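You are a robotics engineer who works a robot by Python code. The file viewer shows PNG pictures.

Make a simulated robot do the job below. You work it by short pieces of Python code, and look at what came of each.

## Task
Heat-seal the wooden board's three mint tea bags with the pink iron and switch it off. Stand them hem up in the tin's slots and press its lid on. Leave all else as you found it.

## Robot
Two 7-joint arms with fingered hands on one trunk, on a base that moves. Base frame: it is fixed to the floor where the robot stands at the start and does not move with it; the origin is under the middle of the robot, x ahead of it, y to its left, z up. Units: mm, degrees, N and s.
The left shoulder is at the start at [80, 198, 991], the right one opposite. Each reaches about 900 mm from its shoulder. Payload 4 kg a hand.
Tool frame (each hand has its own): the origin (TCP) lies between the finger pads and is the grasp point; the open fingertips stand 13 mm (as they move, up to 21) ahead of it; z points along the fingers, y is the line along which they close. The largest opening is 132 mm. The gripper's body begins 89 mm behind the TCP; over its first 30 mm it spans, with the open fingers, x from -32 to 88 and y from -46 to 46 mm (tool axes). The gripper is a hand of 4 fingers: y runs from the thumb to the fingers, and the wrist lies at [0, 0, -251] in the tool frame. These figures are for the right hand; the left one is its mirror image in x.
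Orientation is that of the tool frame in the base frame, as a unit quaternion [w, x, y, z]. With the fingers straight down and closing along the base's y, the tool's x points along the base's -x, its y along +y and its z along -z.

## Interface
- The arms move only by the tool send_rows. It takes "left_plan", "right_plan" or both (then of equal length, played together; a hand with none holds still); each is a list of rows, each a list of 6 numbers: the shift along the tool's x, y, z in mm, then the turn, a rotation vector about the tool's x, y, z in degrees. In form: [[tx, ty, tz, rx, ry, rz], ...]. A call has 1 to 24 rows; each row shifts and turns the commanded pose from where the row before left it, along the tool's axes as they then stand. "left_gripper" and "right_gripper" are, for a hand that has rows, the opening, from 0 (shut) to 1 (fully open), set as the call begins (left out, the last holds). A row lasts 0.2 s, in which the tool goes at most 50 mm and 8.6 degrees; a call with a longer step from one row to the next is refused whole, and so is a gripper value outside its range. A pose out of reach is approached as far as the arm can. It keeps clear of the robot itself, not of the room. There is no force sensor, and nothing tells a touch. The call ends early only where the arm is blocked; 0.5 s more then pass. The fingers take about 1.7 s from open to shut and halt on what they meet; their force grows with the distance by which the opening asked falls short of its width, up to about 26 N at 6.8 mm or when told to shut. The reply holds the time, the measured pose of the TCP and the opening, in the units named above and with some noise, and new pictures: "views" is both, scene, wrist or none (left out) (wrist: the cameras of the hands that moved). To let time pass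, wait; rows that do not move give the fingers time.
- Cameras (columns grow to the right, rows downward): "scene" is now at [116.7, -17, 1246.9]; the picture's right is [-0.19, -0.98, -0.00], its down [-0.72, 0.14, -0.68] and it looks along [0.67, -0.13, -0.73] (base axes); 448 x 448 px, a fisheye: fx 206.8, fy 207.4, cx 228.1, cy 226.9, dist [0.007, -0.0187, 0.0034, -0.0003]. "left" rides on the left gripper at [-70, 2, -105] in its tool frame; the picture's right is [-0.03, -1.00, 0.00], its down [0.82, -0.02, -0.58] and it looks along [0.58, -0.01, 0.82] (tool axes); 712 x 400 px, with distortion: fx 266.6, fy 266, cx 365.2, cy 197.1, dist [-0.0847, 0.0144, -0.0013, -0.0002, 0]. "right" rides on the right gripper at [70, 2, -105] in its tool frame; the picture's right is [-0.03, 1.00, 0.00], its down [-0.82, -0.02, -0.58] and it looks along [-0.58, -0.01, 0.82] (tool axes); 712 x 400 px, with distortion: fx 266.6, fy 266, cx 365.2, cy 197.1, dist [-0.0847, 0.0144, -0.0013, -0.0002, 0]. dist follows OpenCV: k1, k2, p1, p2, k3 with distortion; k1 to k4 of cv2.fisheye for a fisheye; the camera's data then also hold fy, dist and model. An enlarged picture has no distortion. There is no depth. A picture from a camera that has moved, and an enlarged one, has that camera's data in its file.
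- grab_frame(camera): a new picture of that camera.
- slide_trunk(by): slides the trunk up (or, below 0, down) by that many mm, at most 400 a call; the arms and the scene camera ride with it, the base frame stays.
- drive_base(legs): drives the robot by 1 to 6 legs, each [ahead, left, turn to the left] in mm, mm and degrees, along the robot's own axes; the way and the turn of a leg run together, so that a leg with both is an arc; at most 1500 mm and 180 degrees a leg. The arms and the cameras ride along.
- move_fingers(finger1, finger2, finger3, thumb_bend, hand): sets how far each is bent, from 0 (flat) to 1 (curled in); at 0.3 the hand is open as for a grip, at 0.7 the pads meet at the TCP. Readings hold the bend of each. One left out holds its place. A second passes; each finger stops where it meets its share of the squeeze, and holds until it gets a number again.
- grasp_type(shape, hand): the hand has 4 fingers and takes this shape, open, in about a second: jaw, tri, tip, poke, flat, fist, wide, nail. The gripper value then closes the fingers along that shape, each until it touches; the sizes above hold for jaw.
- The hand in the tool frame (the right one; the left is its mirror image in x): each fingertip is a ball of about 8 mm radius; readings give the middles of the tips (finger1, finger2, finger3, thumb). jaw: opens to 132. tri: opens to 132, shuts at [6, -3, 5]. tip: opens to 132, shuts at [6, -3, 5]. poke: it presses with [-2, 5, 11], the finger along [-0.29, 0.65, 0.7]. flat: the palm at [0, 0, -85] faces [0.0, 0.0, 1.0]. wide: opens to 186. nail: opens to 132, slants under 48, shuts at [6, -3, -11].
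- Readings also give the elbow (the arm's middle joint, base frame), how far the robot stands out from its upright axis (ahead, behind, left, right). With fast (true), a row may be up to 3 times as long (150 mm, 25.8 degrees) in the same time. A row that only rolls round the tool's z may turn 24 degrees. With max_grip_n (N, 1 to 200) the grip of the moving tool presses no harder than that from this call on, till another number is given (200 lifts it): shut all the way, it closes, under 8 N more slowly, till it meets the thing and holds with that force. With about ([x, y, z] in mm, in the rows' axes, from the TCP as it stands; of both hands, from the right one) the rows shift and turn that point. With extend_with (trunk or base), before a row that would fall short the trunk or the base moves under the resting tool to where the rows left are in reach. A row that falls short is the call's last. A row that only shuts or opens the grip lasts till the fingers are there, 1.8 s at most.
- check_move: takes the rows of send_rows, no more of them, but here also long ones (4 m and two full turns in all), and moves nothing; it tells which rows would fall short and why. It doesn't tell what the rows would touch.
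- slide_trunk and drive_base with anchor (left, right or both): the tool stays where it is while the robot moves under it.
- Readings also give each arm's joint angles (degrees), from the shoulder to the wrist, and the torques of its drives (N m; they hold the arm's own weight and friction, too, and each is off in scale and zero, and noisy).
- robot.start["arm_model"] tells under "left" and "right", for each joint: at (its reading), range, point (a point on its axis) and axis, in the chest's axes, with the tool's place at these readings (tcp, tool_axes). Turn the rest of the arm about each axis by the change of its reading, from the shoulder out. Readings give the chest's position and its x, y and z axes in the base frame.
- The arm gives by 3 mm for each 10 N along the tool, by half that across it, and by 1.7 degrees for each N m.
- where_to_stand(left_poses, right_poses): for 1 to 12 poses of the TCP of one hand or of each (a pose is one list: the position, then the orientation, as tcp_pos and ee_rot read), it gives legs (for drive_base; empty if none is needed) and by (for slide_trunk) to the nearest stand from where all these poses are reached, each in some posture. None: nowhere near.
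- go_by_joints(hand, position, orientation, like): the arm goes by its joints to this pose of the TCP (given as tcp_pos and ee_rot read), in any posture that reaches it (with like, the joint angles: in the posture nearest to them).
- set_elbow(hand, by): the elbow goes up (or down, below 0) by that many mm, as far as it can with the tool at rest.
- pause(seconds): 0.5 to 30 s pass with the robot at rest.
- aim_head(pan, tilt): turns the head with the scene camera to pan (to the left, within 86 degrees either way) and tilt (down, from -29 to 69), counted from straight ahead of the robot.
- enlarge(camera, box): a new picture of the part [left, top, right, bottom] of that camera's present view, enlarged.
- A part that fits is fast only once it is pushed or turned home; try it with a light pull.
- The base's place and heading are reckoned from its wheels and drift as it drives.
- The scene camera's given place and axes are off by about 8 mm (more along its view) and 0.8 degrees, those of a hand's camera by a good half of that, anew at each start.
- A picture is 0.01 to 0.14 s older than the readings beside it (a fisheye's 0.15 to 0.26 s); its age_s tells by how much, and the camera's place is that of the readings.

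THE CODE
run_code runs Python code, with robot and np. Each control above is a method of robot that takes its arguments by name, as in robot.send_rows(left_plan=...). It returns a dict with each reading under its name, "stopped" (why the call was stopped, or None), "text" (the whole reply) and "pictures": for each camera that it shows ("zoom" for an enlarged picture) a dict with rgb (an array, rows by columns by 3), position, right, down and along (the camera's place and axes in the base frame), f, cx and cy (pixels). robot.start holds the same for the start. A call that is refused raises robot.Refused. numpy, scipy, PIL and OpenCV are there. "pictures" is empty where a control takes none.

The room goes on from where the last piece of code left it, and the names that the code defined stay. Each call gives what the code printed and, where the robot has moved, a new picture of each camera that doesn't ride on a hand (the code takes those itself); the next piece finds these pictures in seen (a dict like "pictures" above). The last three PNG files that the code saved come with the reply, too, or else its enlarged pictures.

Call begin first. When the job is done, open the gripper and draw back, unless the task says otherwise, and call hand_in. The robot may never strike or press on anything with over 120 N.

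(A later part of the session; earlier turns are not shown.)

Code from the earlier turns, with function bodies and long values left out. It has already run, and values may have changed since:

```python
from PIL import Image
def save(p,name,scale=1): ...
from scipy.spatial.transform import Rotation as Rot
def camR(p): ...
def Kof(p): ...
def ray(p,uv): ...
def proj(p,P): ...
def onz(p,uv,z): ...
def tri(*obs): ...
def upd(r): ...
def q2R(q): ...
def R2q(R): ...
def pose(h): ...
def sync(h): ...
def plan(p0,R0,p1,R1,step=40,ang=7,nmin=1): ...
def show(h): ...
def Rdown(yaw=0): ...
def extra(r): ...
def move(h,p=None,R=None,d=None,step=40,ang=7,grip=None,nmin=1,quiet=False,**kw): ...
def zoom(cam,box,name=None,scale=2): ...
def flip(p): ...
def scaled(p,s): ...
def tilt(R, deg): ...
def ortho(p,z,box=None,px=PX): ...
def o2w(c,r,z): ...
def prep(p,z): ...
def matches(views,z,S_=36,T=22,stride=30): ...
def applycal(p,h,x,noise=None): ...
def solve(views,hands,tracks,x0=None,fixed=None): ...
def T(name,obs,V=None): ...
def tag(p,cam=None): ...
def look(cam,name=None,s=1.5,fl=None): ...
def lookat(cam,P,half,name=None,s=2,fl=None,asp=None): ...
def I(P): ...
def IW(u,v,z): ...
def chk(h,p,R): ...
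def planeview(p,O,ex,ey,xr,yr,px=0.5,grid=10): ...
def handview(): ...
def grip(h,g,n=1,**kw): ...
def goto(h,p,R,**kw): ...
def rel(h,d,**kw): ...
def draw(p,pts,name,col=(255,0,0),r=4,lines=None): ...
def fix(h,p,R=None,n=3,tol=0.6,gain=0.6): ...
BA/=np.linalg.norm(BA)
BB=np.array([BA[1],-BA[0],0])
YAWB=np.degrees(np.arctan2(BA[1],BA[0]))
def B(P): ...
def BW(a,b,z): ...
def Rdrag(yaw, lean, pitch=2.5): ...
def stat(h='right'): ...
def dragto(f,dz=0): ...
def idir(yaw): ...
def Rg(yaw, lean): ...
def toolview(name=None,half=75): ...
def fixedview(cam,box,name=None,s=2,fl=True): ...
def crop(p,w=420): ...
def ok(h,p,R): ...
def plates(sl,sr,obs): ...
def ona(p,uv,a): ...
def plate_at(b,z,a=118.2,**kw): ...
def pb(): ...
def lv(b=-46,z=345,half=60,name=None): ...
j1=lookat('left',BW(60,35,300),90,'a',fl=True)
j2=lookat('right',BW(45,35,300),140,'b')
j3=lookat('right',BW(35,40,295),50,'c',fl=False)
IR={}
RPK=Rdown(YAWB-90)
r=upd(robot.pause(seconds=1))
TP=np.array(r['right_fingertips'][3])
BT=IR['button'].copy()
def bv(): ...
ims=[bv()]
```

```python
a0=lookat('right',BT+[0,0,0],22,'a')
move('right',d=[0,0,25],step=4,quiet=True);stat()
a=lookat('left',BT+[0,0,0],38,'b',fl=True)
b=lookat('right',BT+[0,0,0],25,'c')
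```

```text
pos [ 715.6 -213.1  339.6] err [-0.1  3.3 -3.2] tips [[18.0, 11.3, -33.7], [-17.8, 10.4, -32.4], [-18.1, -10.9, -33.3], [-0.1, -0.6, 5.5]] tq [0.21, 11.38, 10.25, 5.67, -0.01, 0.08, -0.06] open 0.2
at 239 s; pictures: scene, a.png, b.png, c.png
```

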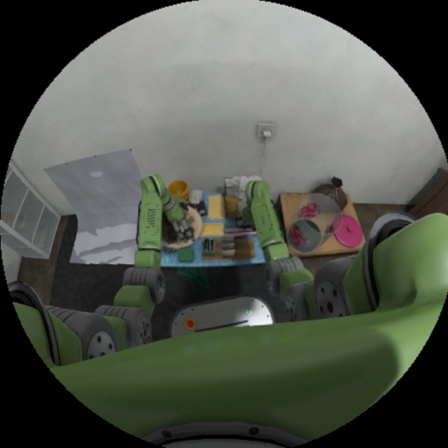

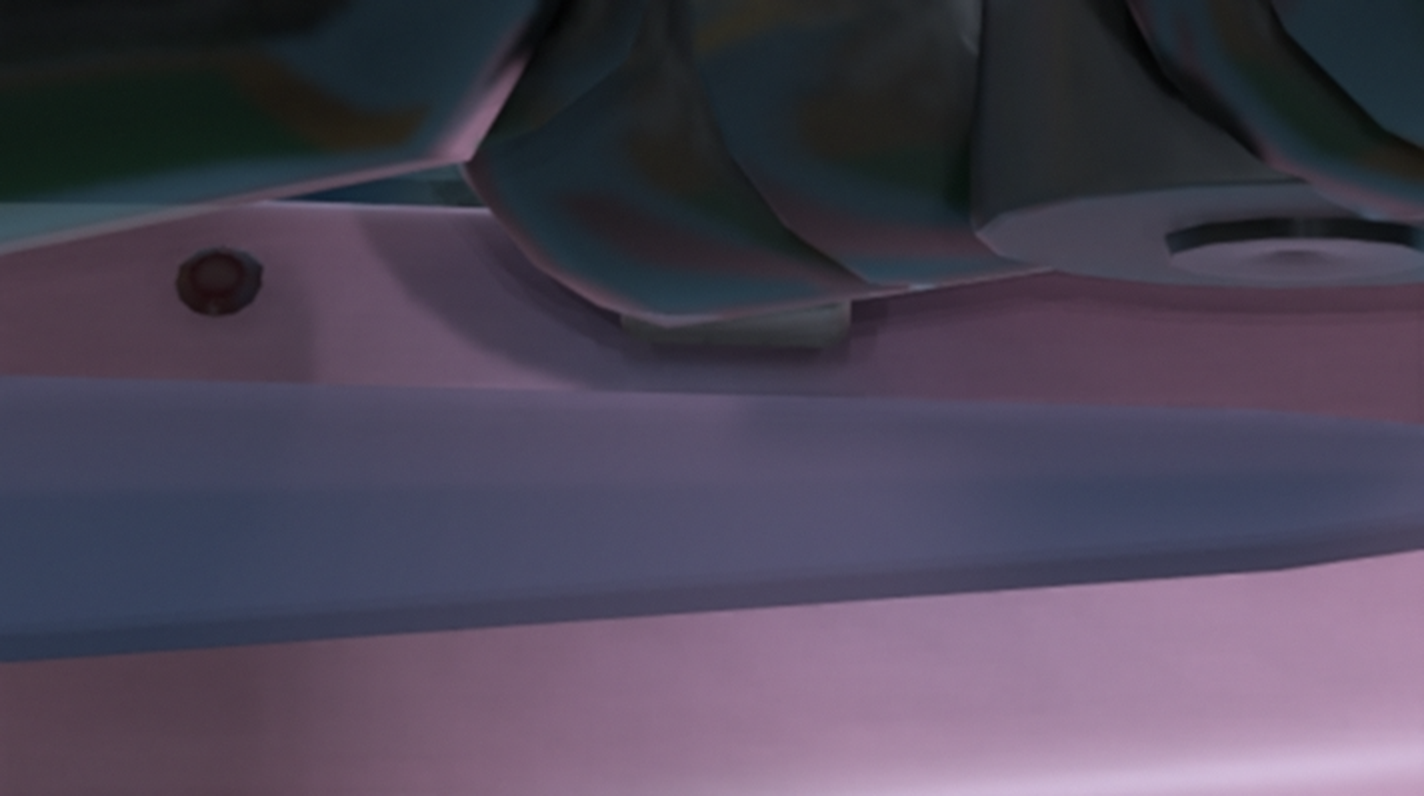

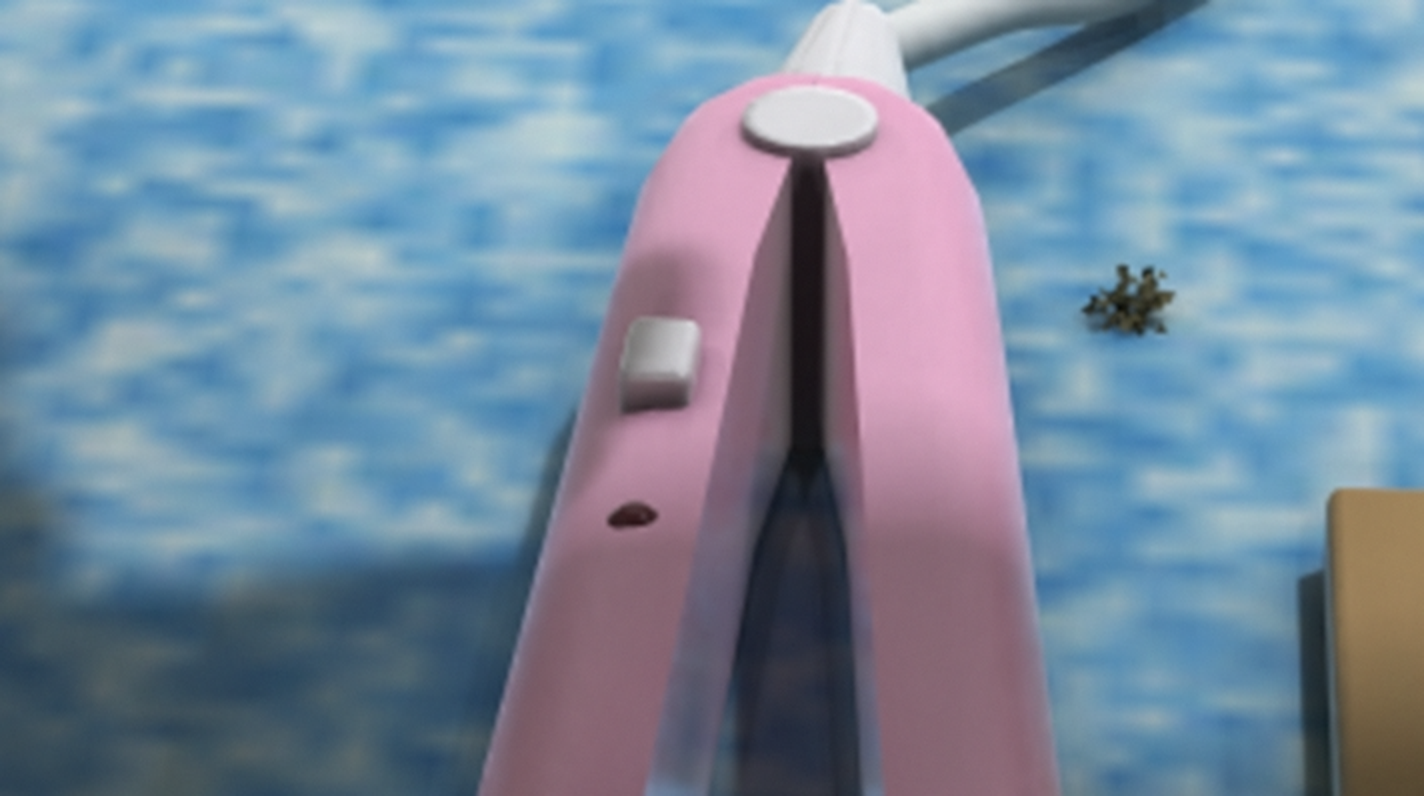

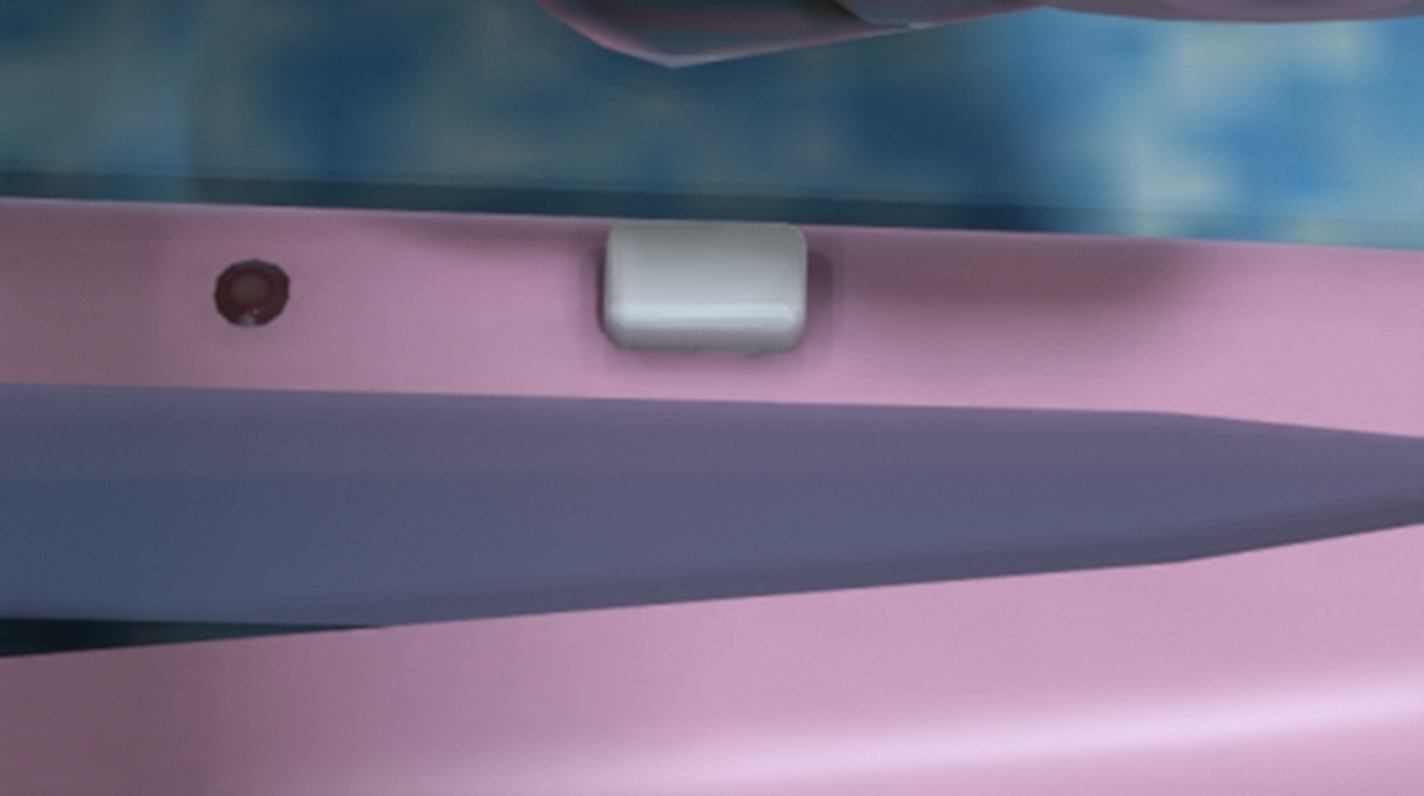

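```python
P,e=tri((b,(706,265)),(a,(662,345)));print(B(P),e,B(onz(b,(706,265),302.8)))
BT=onz(b,(706,265),302.8)
TP=np.array([0.2,-0.6,5.6])
goto('right',BT+[0,0,8+5]-RPK.apply(TP),RPK,step=6)
uv=proj(robot.grab_frame(camera='left')['pictures']['left'],BT+[0,0,2]);BOXB=[int(uv[0]-30),int(uv[1]-17),int(uv[0]+30),int(uv[1]+17)]
def bv(): return crop(fixedview('left',BOXB,s=1.3),330)
ims=[bv()]
for dz,dx in [(6,-0.5),(2.5,-1),(2,-0.8),(2,-0.8)]:
    move('right',d=[dx,0,-dz],step=3,quiet=True);stat();ims.append(bv())
Image.fromarray(np.hstack(ims)).save('a.png')
```

```text
[ 15.4  39.8 302.8] [1.4 1.4] [ 15.1  41.3 302.8]
right at [ 719.4 -214.6  321. ] off [ 0.4 -0.1 -0.4] rot [ 0.2 -0.  -0.1]
pos [ 720.4 -216.3  319.5] err [1.8 0.6 0.7] tips [[18.0, 11.3, -33.7], [-17.8, 10.4, -32.4], [-18.1, -10.9, -33.3], [-0.1, -0.6, 5.5]] tq [0.25, 9.48, 8.6, 4.76, 0.26, -0.02, 0.02] open 0.2
pos [ 718.8 -215.2  314.6] err [ 1.2  1.7 -1.7] tips [[18.0, 11.3, -33.7], [-17.8, 10.4, -32.4], [-18.1, -10.9, -33.3], [-0.3, 1.3, 4.5]] tq [0.46, 9.23, 8.9, 5.19, 0.24, 0.15, -0.06] open 0.2
pos [ 719.6 -214.8  314.3] err [ 2.8  2.1 -0. ] tips [[18.0, 11.3, -33.7], [-17.8, 10.4, -32.4], [-18.1, -10.9, -33.3], [-0.3, 1.3, 4.5]] tq [-0.25, 7.81, 7.52, 4.52, 0.15, 0.28, -0.01] open 0.2
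pos [ 716.4 -214.7  309.2] err [ 0.4  2.2 -3.1] tips [[18.0, 11.3, -33.7], [-17.8, 10.4, -32.4], [-18.1, -10.9, -33.3], [0.5, -1.8, 6.5]] tq [0.19, 10.57, 10.34, 6.14, -0.04, 0.16, -0.02] open 0.2
at 244 s; pictures: scene, a.png
```

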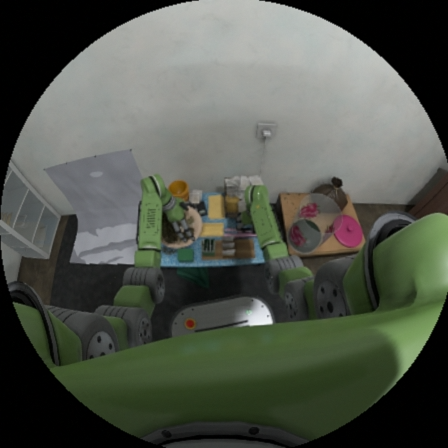

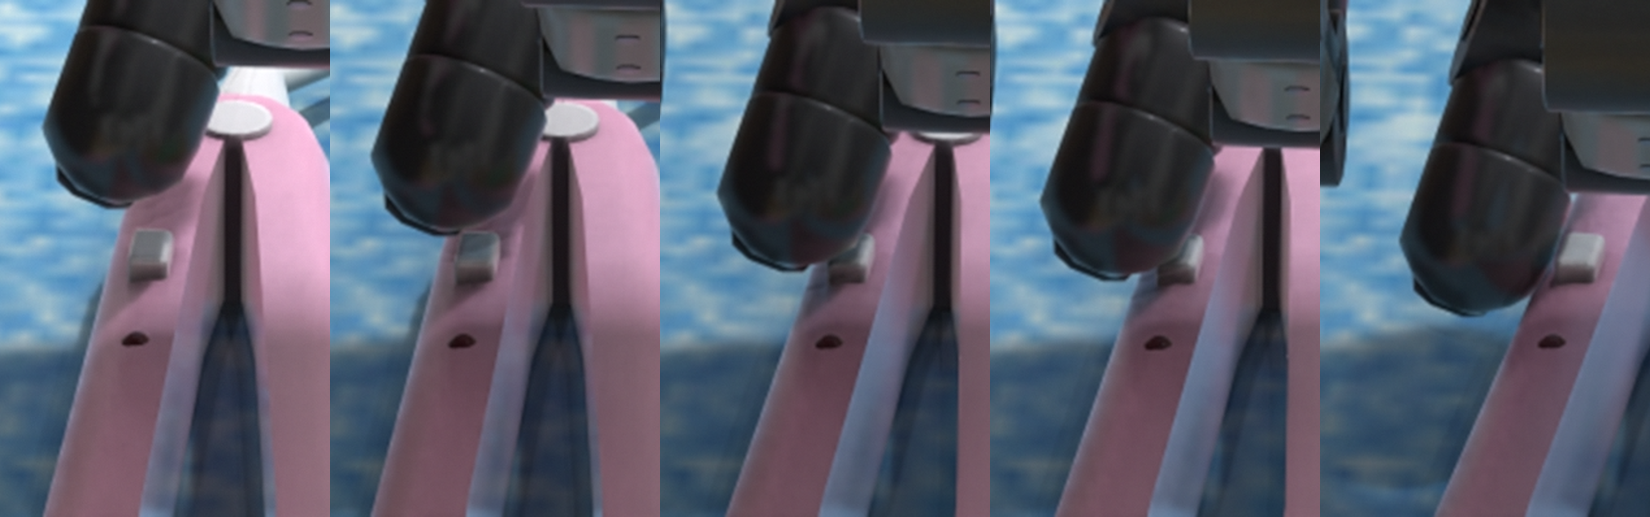

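```python
move('right',d=1.5*BB+[0,0,20],step=4,quiet=True)
move('right',d=[0,0,45],step=15,quiet=True)
upd(robot.grasp_type(shape='jaw',hand='right'))
r=upd(robot.move_fingers(finger1=0.66,thumb_bend=0.64,finger2=0.66,finger3=0.66,hand='right'));upd(robot.pause(seconds=0.8))
r=upd(robot.move_fingers(finger1=0.88,finger2=0.9,finger3=0.9,hand='right'));r=upd(robot.pause(seconds=1.2));print(r['right_bend'],r['right_fingertips'])
k1=lookat('right',BW(45,35,300),110,'a')
k2=lookat('left',BW(50,35,300),80,'b',fl=True)
zz=zoom('scene',[228,110,302,184],'c.png')
```

```text
[0.5, 0.5, 0.49, 0.64] [[17.9, 39.7, 11.1], [-17.8, 38.1, 11.0], [-17.8, -39.9, 11.0], [17.4, -26.2, 9.4]]
at 252 s; pictures: scene, a.png, b.png, c.png
```

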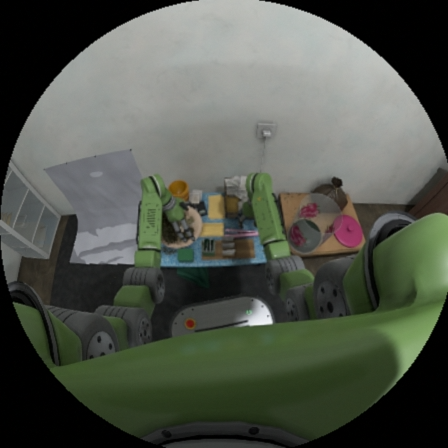

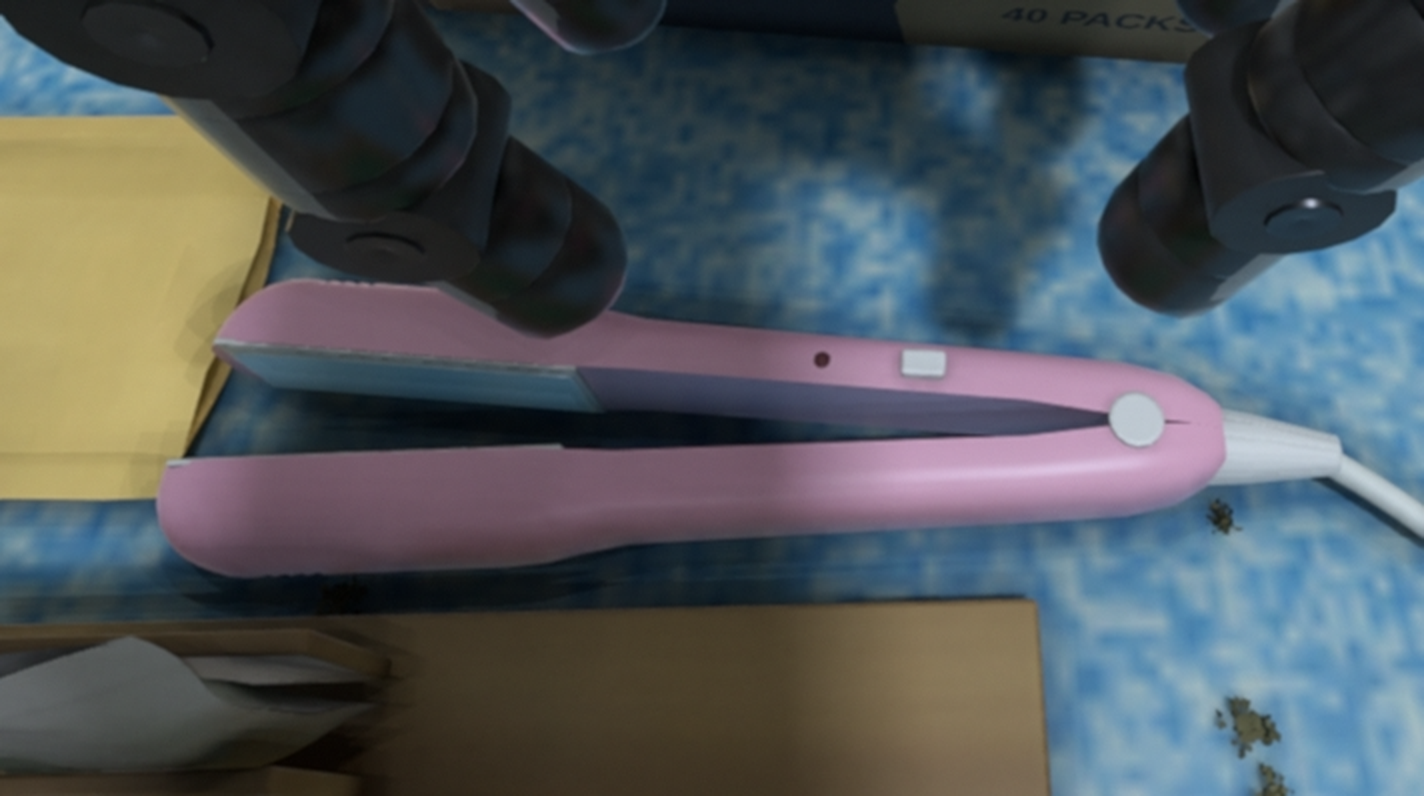

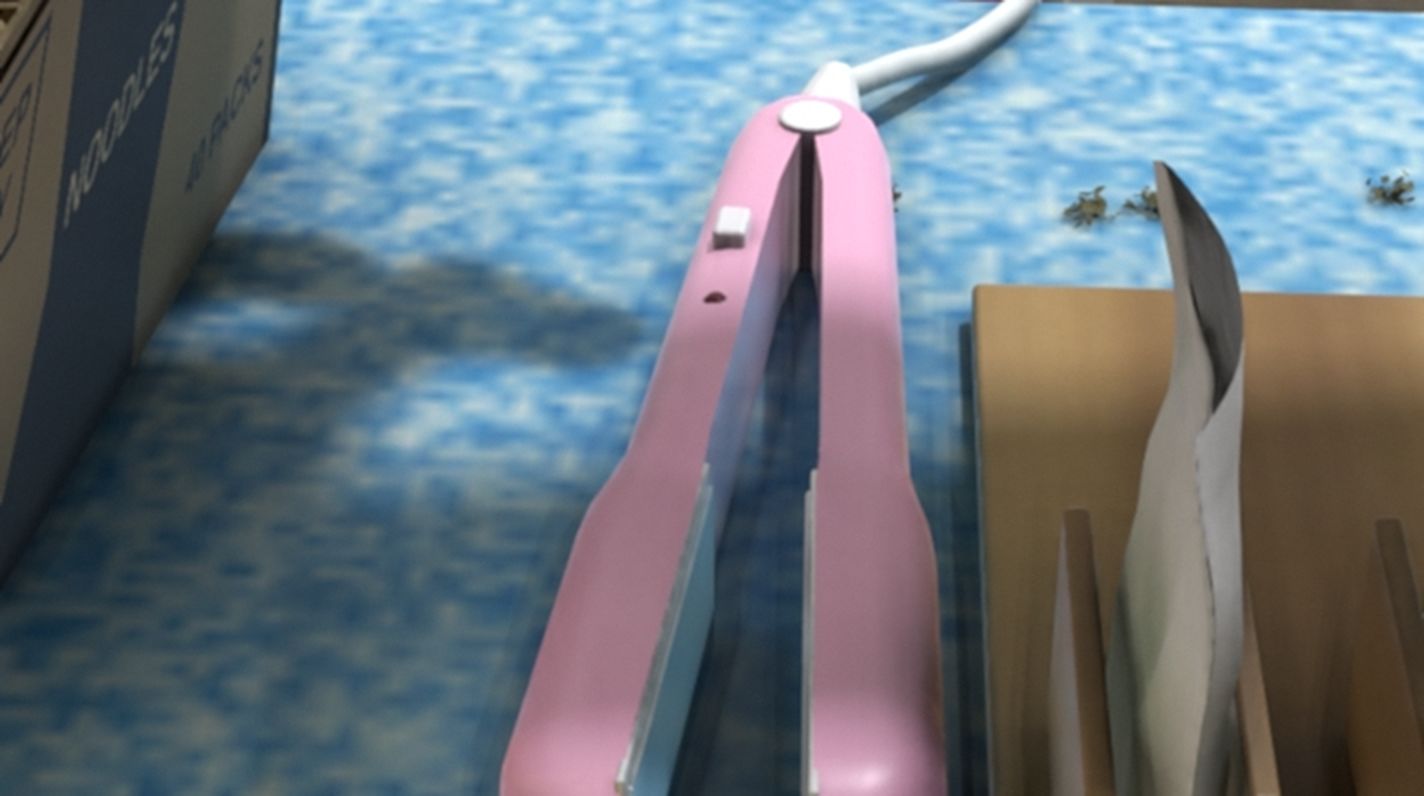

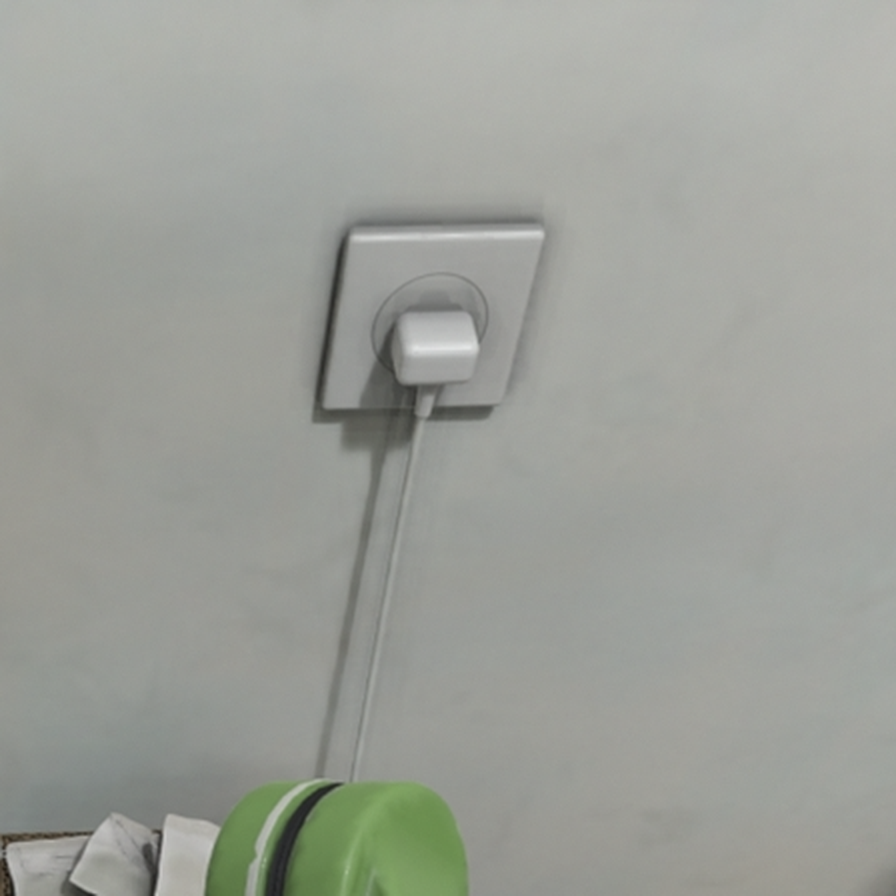

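```python
grip('right',0.15,max_grip_n=200)
r=upd(robot.move_fingers(finger1=0.88,finger2=0.9,finger3=0.9,thumb_bend=0.62,hand='right'));r=upd(robot.pause(seconds=1.5));print(r['right_bend'],r['right_fingertips'])
for n,u1,u2 in [('hinge',(1136,418),(810,116)),('button',(924,360),(734,219)),('led',(822,359),(714,297)),('fp',(216,344),(623,787)),('np',(166,464),(815,790))]:
    P,e=tri((k1,u1),(k2,u2));print(n,B(P),e,B(onz(k1,u1,302.8 if n=='button' else 300.7)));IR[n]=P
k3=lookat('left',pose('right')[0],80,'a',fl=True)
```

```text
open 19.8 bend [0.65, 0.65, 0.65, 0.64] [[18.1, 16.4, 5.1], [-18.9, 16.4, 5.3], [-17.8, -17.1, 5.4], [18.0, -16.6, 5.2]] []
[0.88, 0.72, 0.72, 0.64] [[18.0, -16.3, -22.0], [-17.5, 5.3, 0.8], [-17.7, -5.7, 0.9], [18.0, -13.1, 1.3]]
hinge [-17.3  22.3 300.5] [1.2 1.2] [-17.5  23.5 300.7]
button [ 14.6  31.3 302.2] [1.4 1.4] [ 14.4  32.5 302.8]
led [ 30.5  32.8 300. ] [1.2 1.2] [ 30.3  33.8 300.7]
fp [126.4  37.5 300.2] [1.2 1.2] [126.1  38.6 300.7]
np [127.2  18.8 301.1] [1.2 1.2] [127.4  20.1 300.7]
at 257 s; pictures: scene, a.png
```

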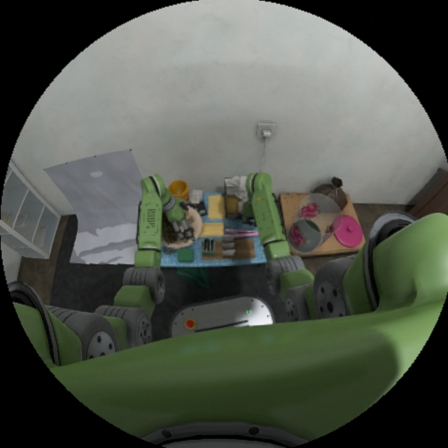

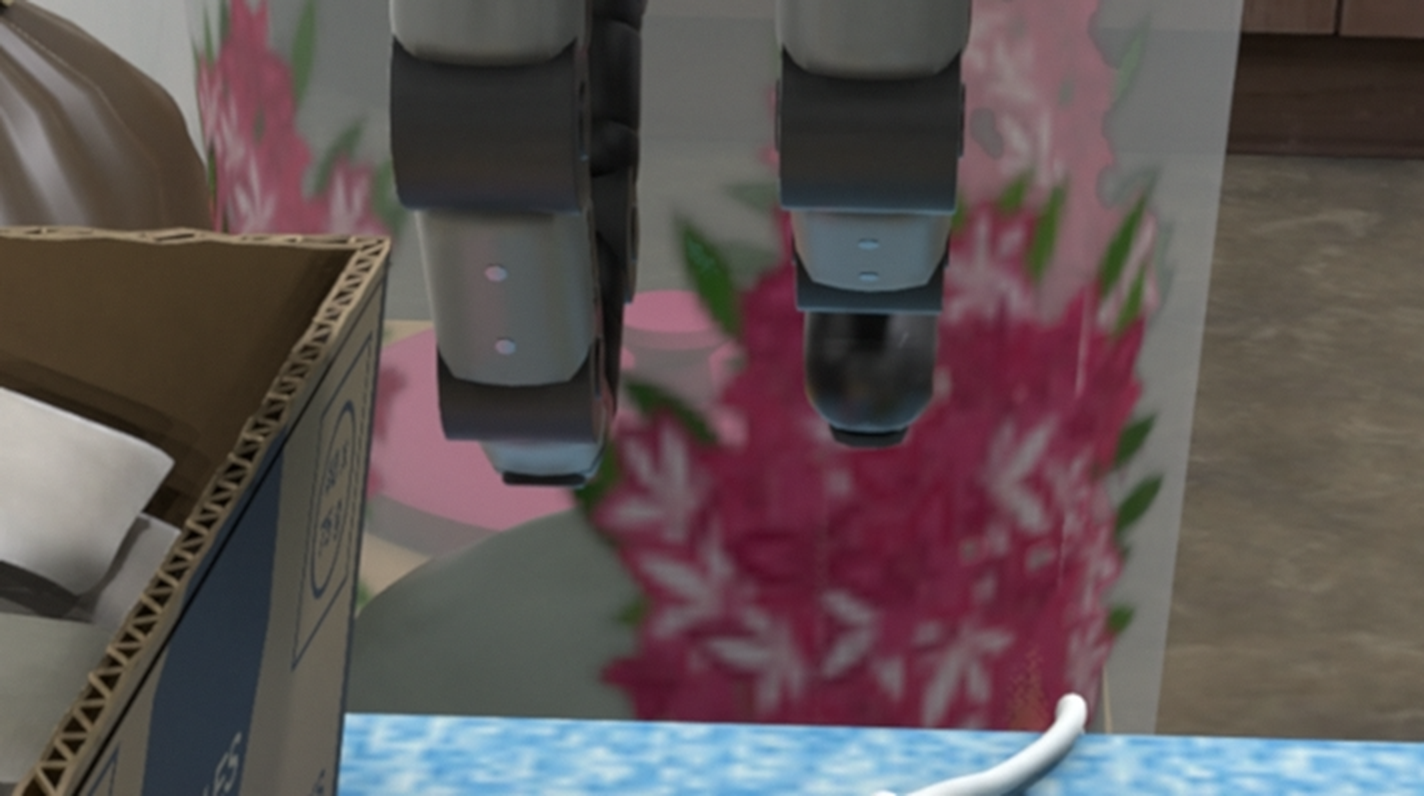

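```python
r=upd(robot.move_fingers(finger1=0.82,hand='right'));r=upd(robot.pause(seconds=0.5));print(r['right_fingertips'])
TP=np.array(r['right_fingertips'][3])
BT=BW(14.4,32.3,302.8)
goto('right',BT-1*BA+[0,0,9.5+5]-RPK.apply(TP),RPK,step=8)
a=lookat('left',BT+[0,0,5],38,'a',fl=True)
b=lookat('right',BT+[0,0,3],30,'b')
```

```text
[[17.8, -15.8, -18.5], [-17.5, 5.3, 0.8], [-17.7, -5.7, 0.9], [18.0, -16.1, 0.2]]
right at [ 730.5 -202.2  316.7] off [ 0.5  0.2 -0.8] rot [-0.1 -0.1  0.3]
at 262 s; pictures: scene, a.png, b.png
```

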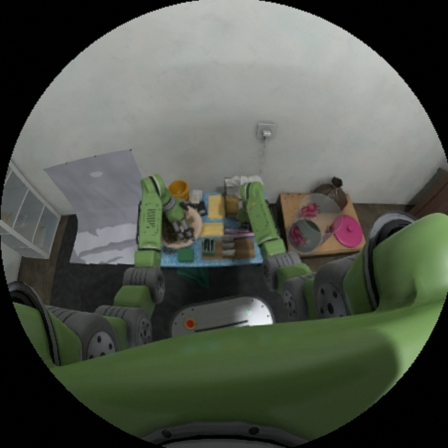

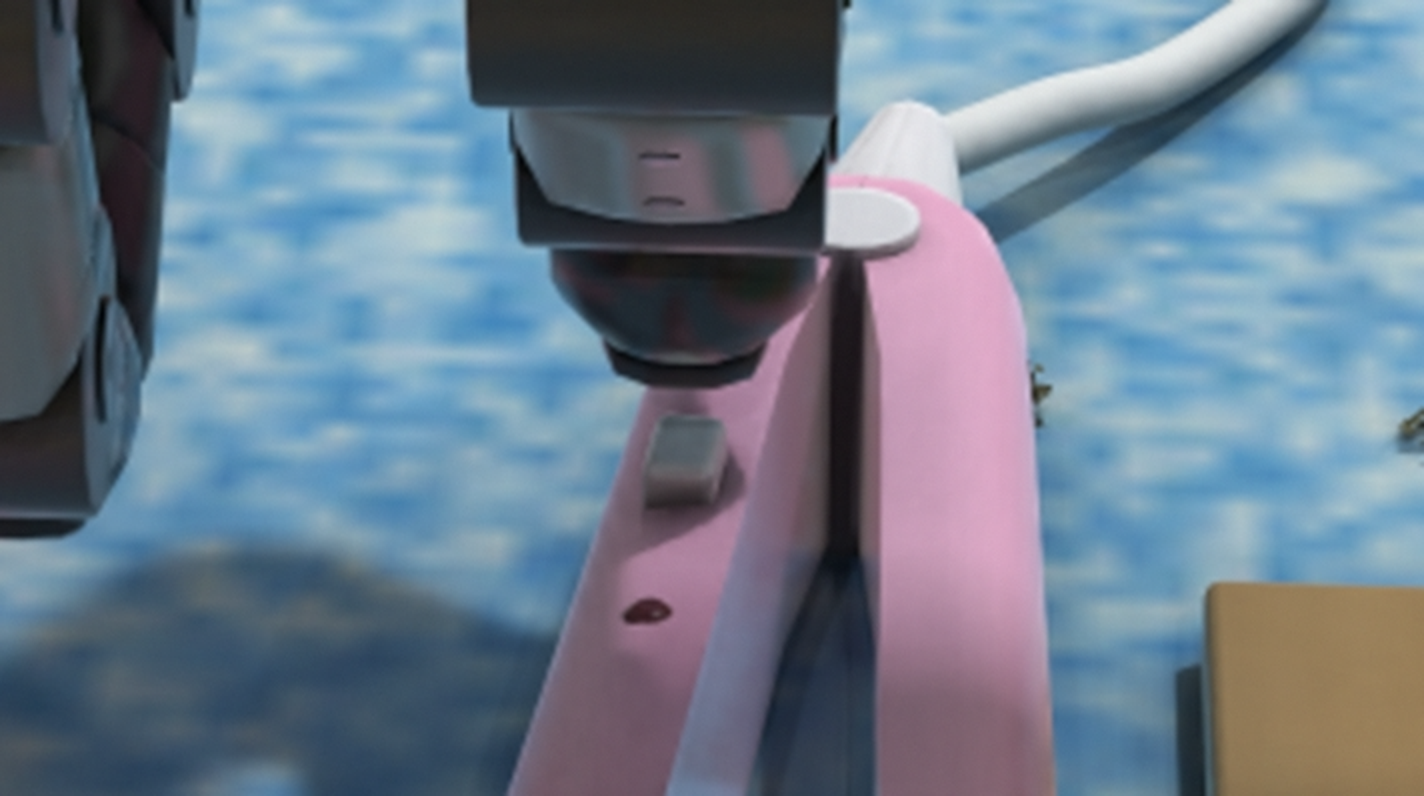

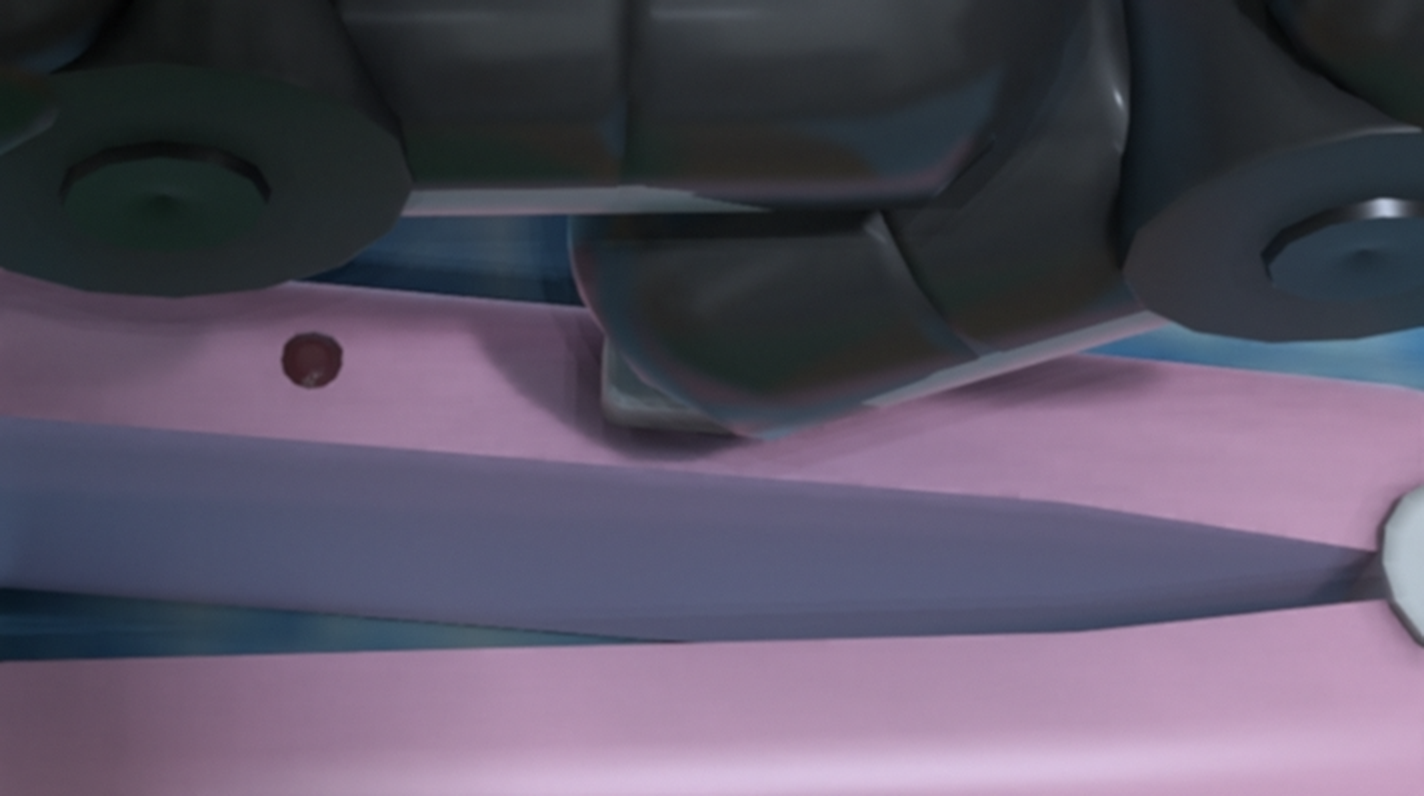

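```python
uv=proj(robot.grab_frame(camera='left')['pictures']['left'],BT+[0,0,2]);BOXB=[int(uv[0]-30),int(uv[1]-17),int(uv[0]+30),int(uv[1]+17)]
move('right',d=1*BA,quiet=True);stat();ims=[bv()]
for dz,dx in [(5,0),(2,-0.4),(2,-0.4),(2,-0.4)]:
    move('right',d=[dx,0,-dz],step=3,quiet=True);stat();ims.append(bv())
Image.fromarray(np.hstack(ims)).save('a.png')
```

```text
pos [ 729.  -200.3  317.1] err [-0.2  3.5 -3.6] tips [[18.1, -15.3, -18.1], [-17.5, 5.3, 0.8], [-17.7, -5.7, 0.9], [17.9, -15.6, 1.3]] tq [0.25, 11.1, 10.45, 5.96, -0.07, 0.05, -0.01] open 3.7
pos [ 728.8 -200.8  312.7] err [-0.4  3.  -3. ] tips [[18.1, -15.3, -18.1], [-17.5, 5.3, 0.8], [-17.7, -5.7, 0.9], [17.9, -15.6, 1.3]] tq [0.47, 11.82, 9.62, 5.71, 0.0, -0.06, 0.02] open 3.7
pos [ 728.8 -201.   312.2] err [-0.   2.8 -1.5] tips [[18.1, -15.3, -18.1], [-17.5, 5.3, 0.8], [-17.7, -5.7, 0.9], [18.1, -14.4, -0.2]] tq [0.03, 10.49, 8.63, 4.8, 0.37, 0.01, 0.05] open 3.0
pos [ 729.6 -201.5  310.1] err [ 1.2  2.3 -1.6] tips [[18.4, -15.4, -18.3], [-17.5, 5.3, 0.8], [-17.7, -5.7, 0.9], [17.9, -15.7, -0.8]] tq [-0.3, 10.73, 8.49, 4.55, 0.55, -0.01, 0.09] open 2.4
pos [ 729.8 -201.4  310.1] err [1.8 2.4 0.4] tips [[18.4, -15.9, -18.6], [-17.5, 5.3, 0.8], [-17.7, -5.7, 0.9], [18.1, -14.3, -2.3]] tq [-0.69, 9.24, 7.29, 3.82, 0.67, 0.15, 0.07] open 1.9
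at 266 s; pictures: scene, a.png
```

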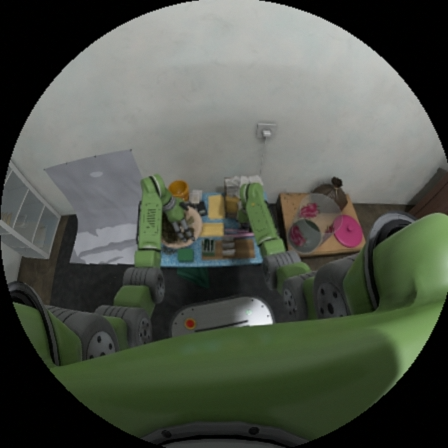

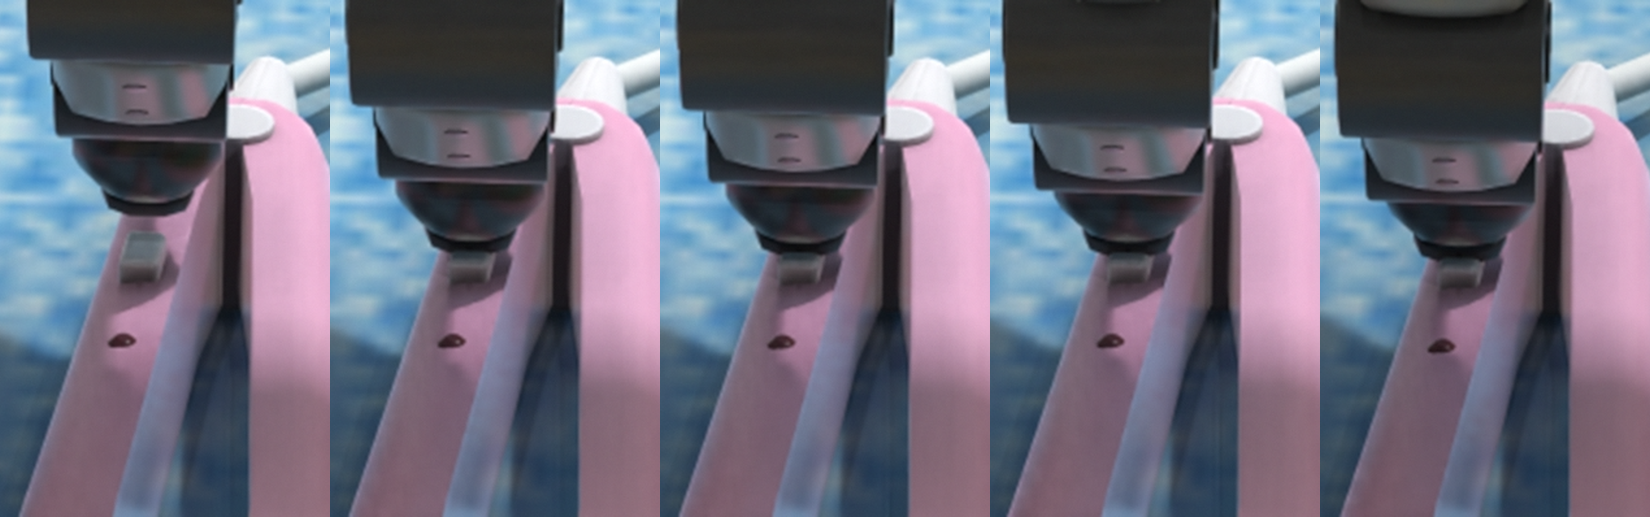

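```python
def bz(): 
    p=fixedview('left',BOXB,s=3.2)['rgb'];H,W=p.shape[:2];return p[520:920,W//2-150:W//2+130]
ims=[bz()]
for dz,dx in [(2,-0.4),(2,-0.4),(2,-0.4)]:
    move('right',d=[dx,0,-dz],step=3,quiet=True);stat();ims.append(bz())
Image.fromarray(np.hstack(ims)).save('a.png')
b=lookat('right',BT+[0,0,3],30,'b')
```

```text
pos [ 730.7 -202.8  308.4] err [3.1 1.  0.7] tips [[18.1, -15.5, -19.4], [-17.5, 5.3, 0.8], [-17.7, -5.7, 0.9], [18.7, -14.1, -4.8]] tq [-0.67, 9.3, 7.28, 3.81, 0.81, 0.11, 0.1] open 1.3
pos [ 729.2 -203.3  307. ] err [2.  0.5 1.3] tips [[18.2, -15.0, -19.8], [-17.5, 5.3, 0.8], [-17.7, -5.7, 0.9], [18.6, -11.7, -4.3]] tq [-0.97, 8.41, 6.96, 3.7, 0.74, -0.13, 0.07] open 1.2
pos [ 729.8 -202.7  305. ] err [3.  1.1 1.3] tips [[18.0, -14.9, -21.8], [-17.5, 5.3, 0.8], [-17.7, -5.7, 0.9], [19.1, -12.2, -5.9]] tq [-0.89, 7.49, 6.63, 3.46, 0.64, 0.34, 0.1] open 1.1
at 269 s; pictures: scene, a.png, b.png
```

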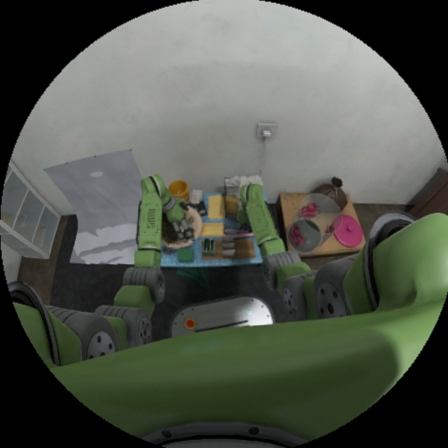

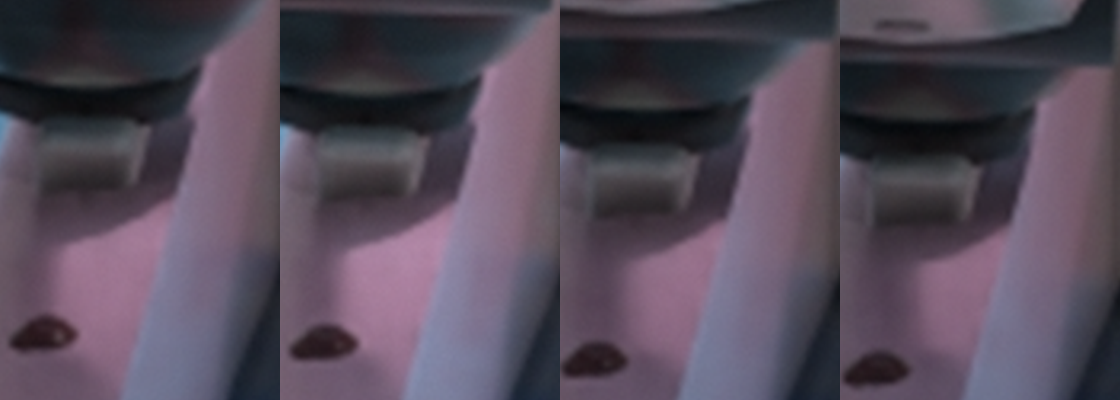

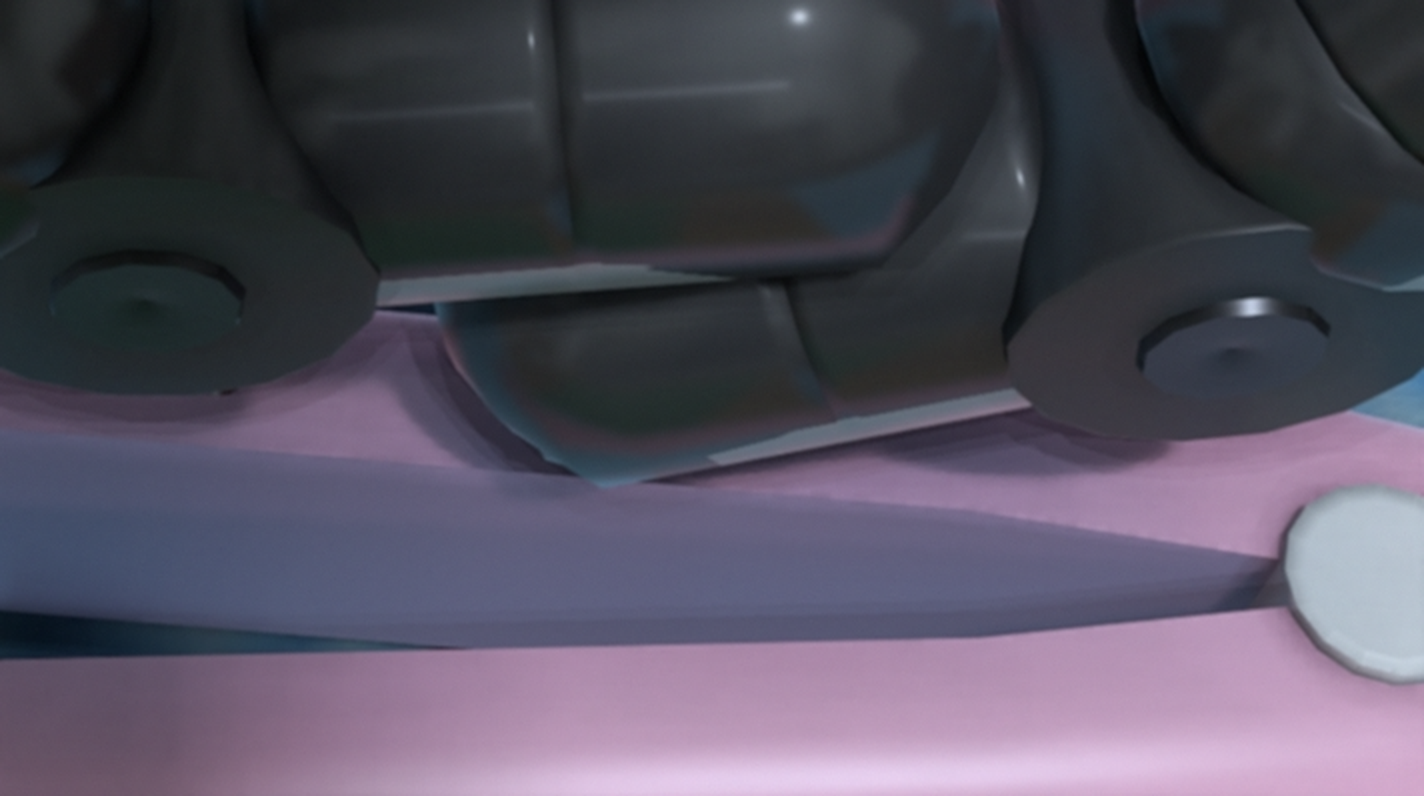

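```python
def bz(): 
    p=fixedview('left',BOXB,s=3.2)['rgb'];H,W=p.shape[:2];return p[420:960,W//2-150:W//2+130]
ims=[bz()]
for i in range(4):
    move('right',d=-2*BA,step=2,quiet=True);stat();ims.append(bz())
Image.fromarray(np.hstack(ims)).save('a.png')
b=lookat('right',BT+[0,0,3],30,'b')
```

```text
pos [ 728.5 -202.9  302.8] err [ 2.   2.9 -0.9] tips [[17.5, -13.7, -22.1], [-17.5, 5.3, 0.8], [-17.7, -5.7, 0.9], [18.1, -11.9, -7.9]] tq [0.7, 9.39, 7.8, 4.16, -0.22, -0.25, 0.0] open 0.7
pos [ 728.8 -204.1  304.2] err [2.7 3.6 0.5] tips [[17.7, -15.6, -22.0], [-17.5, 5.3, 0.8], [-17.7, -5.7, 0.9], [19.1, -11.9, -6.1]] tq [0.77, 8.36, 6.9, 3.62, -0.01, -0.44, 0.02] open 1.1
pos [ 730.  -206.5  306.5] err [4.2 3.2 2.8] tips [[18.5, -12.1, -21.3], [-17.5, 5.3, 0.8], [-17.7, -5.7, 0.9], [19.2, -6.7, -4.7]] tq [0.66, 5.87, 4.97, 2.13, 0.03, 0.06, -0.04] open 1.7
pos [ 730.9 -209.4  308.8] err [5.4 2.3 5.1] tips [[18.7, -12.4, -19.9], [-17.5, 5.3, 0.8], [-17.7, -5.7, 0.9], [21.0, -6.3, -3.3]] tq [-0.09, 4.5, 3.01, 0.65, 0.28, 0.65, -0.02] open 3.0
at 274 s; pictures: scene, a.png, b.png
```

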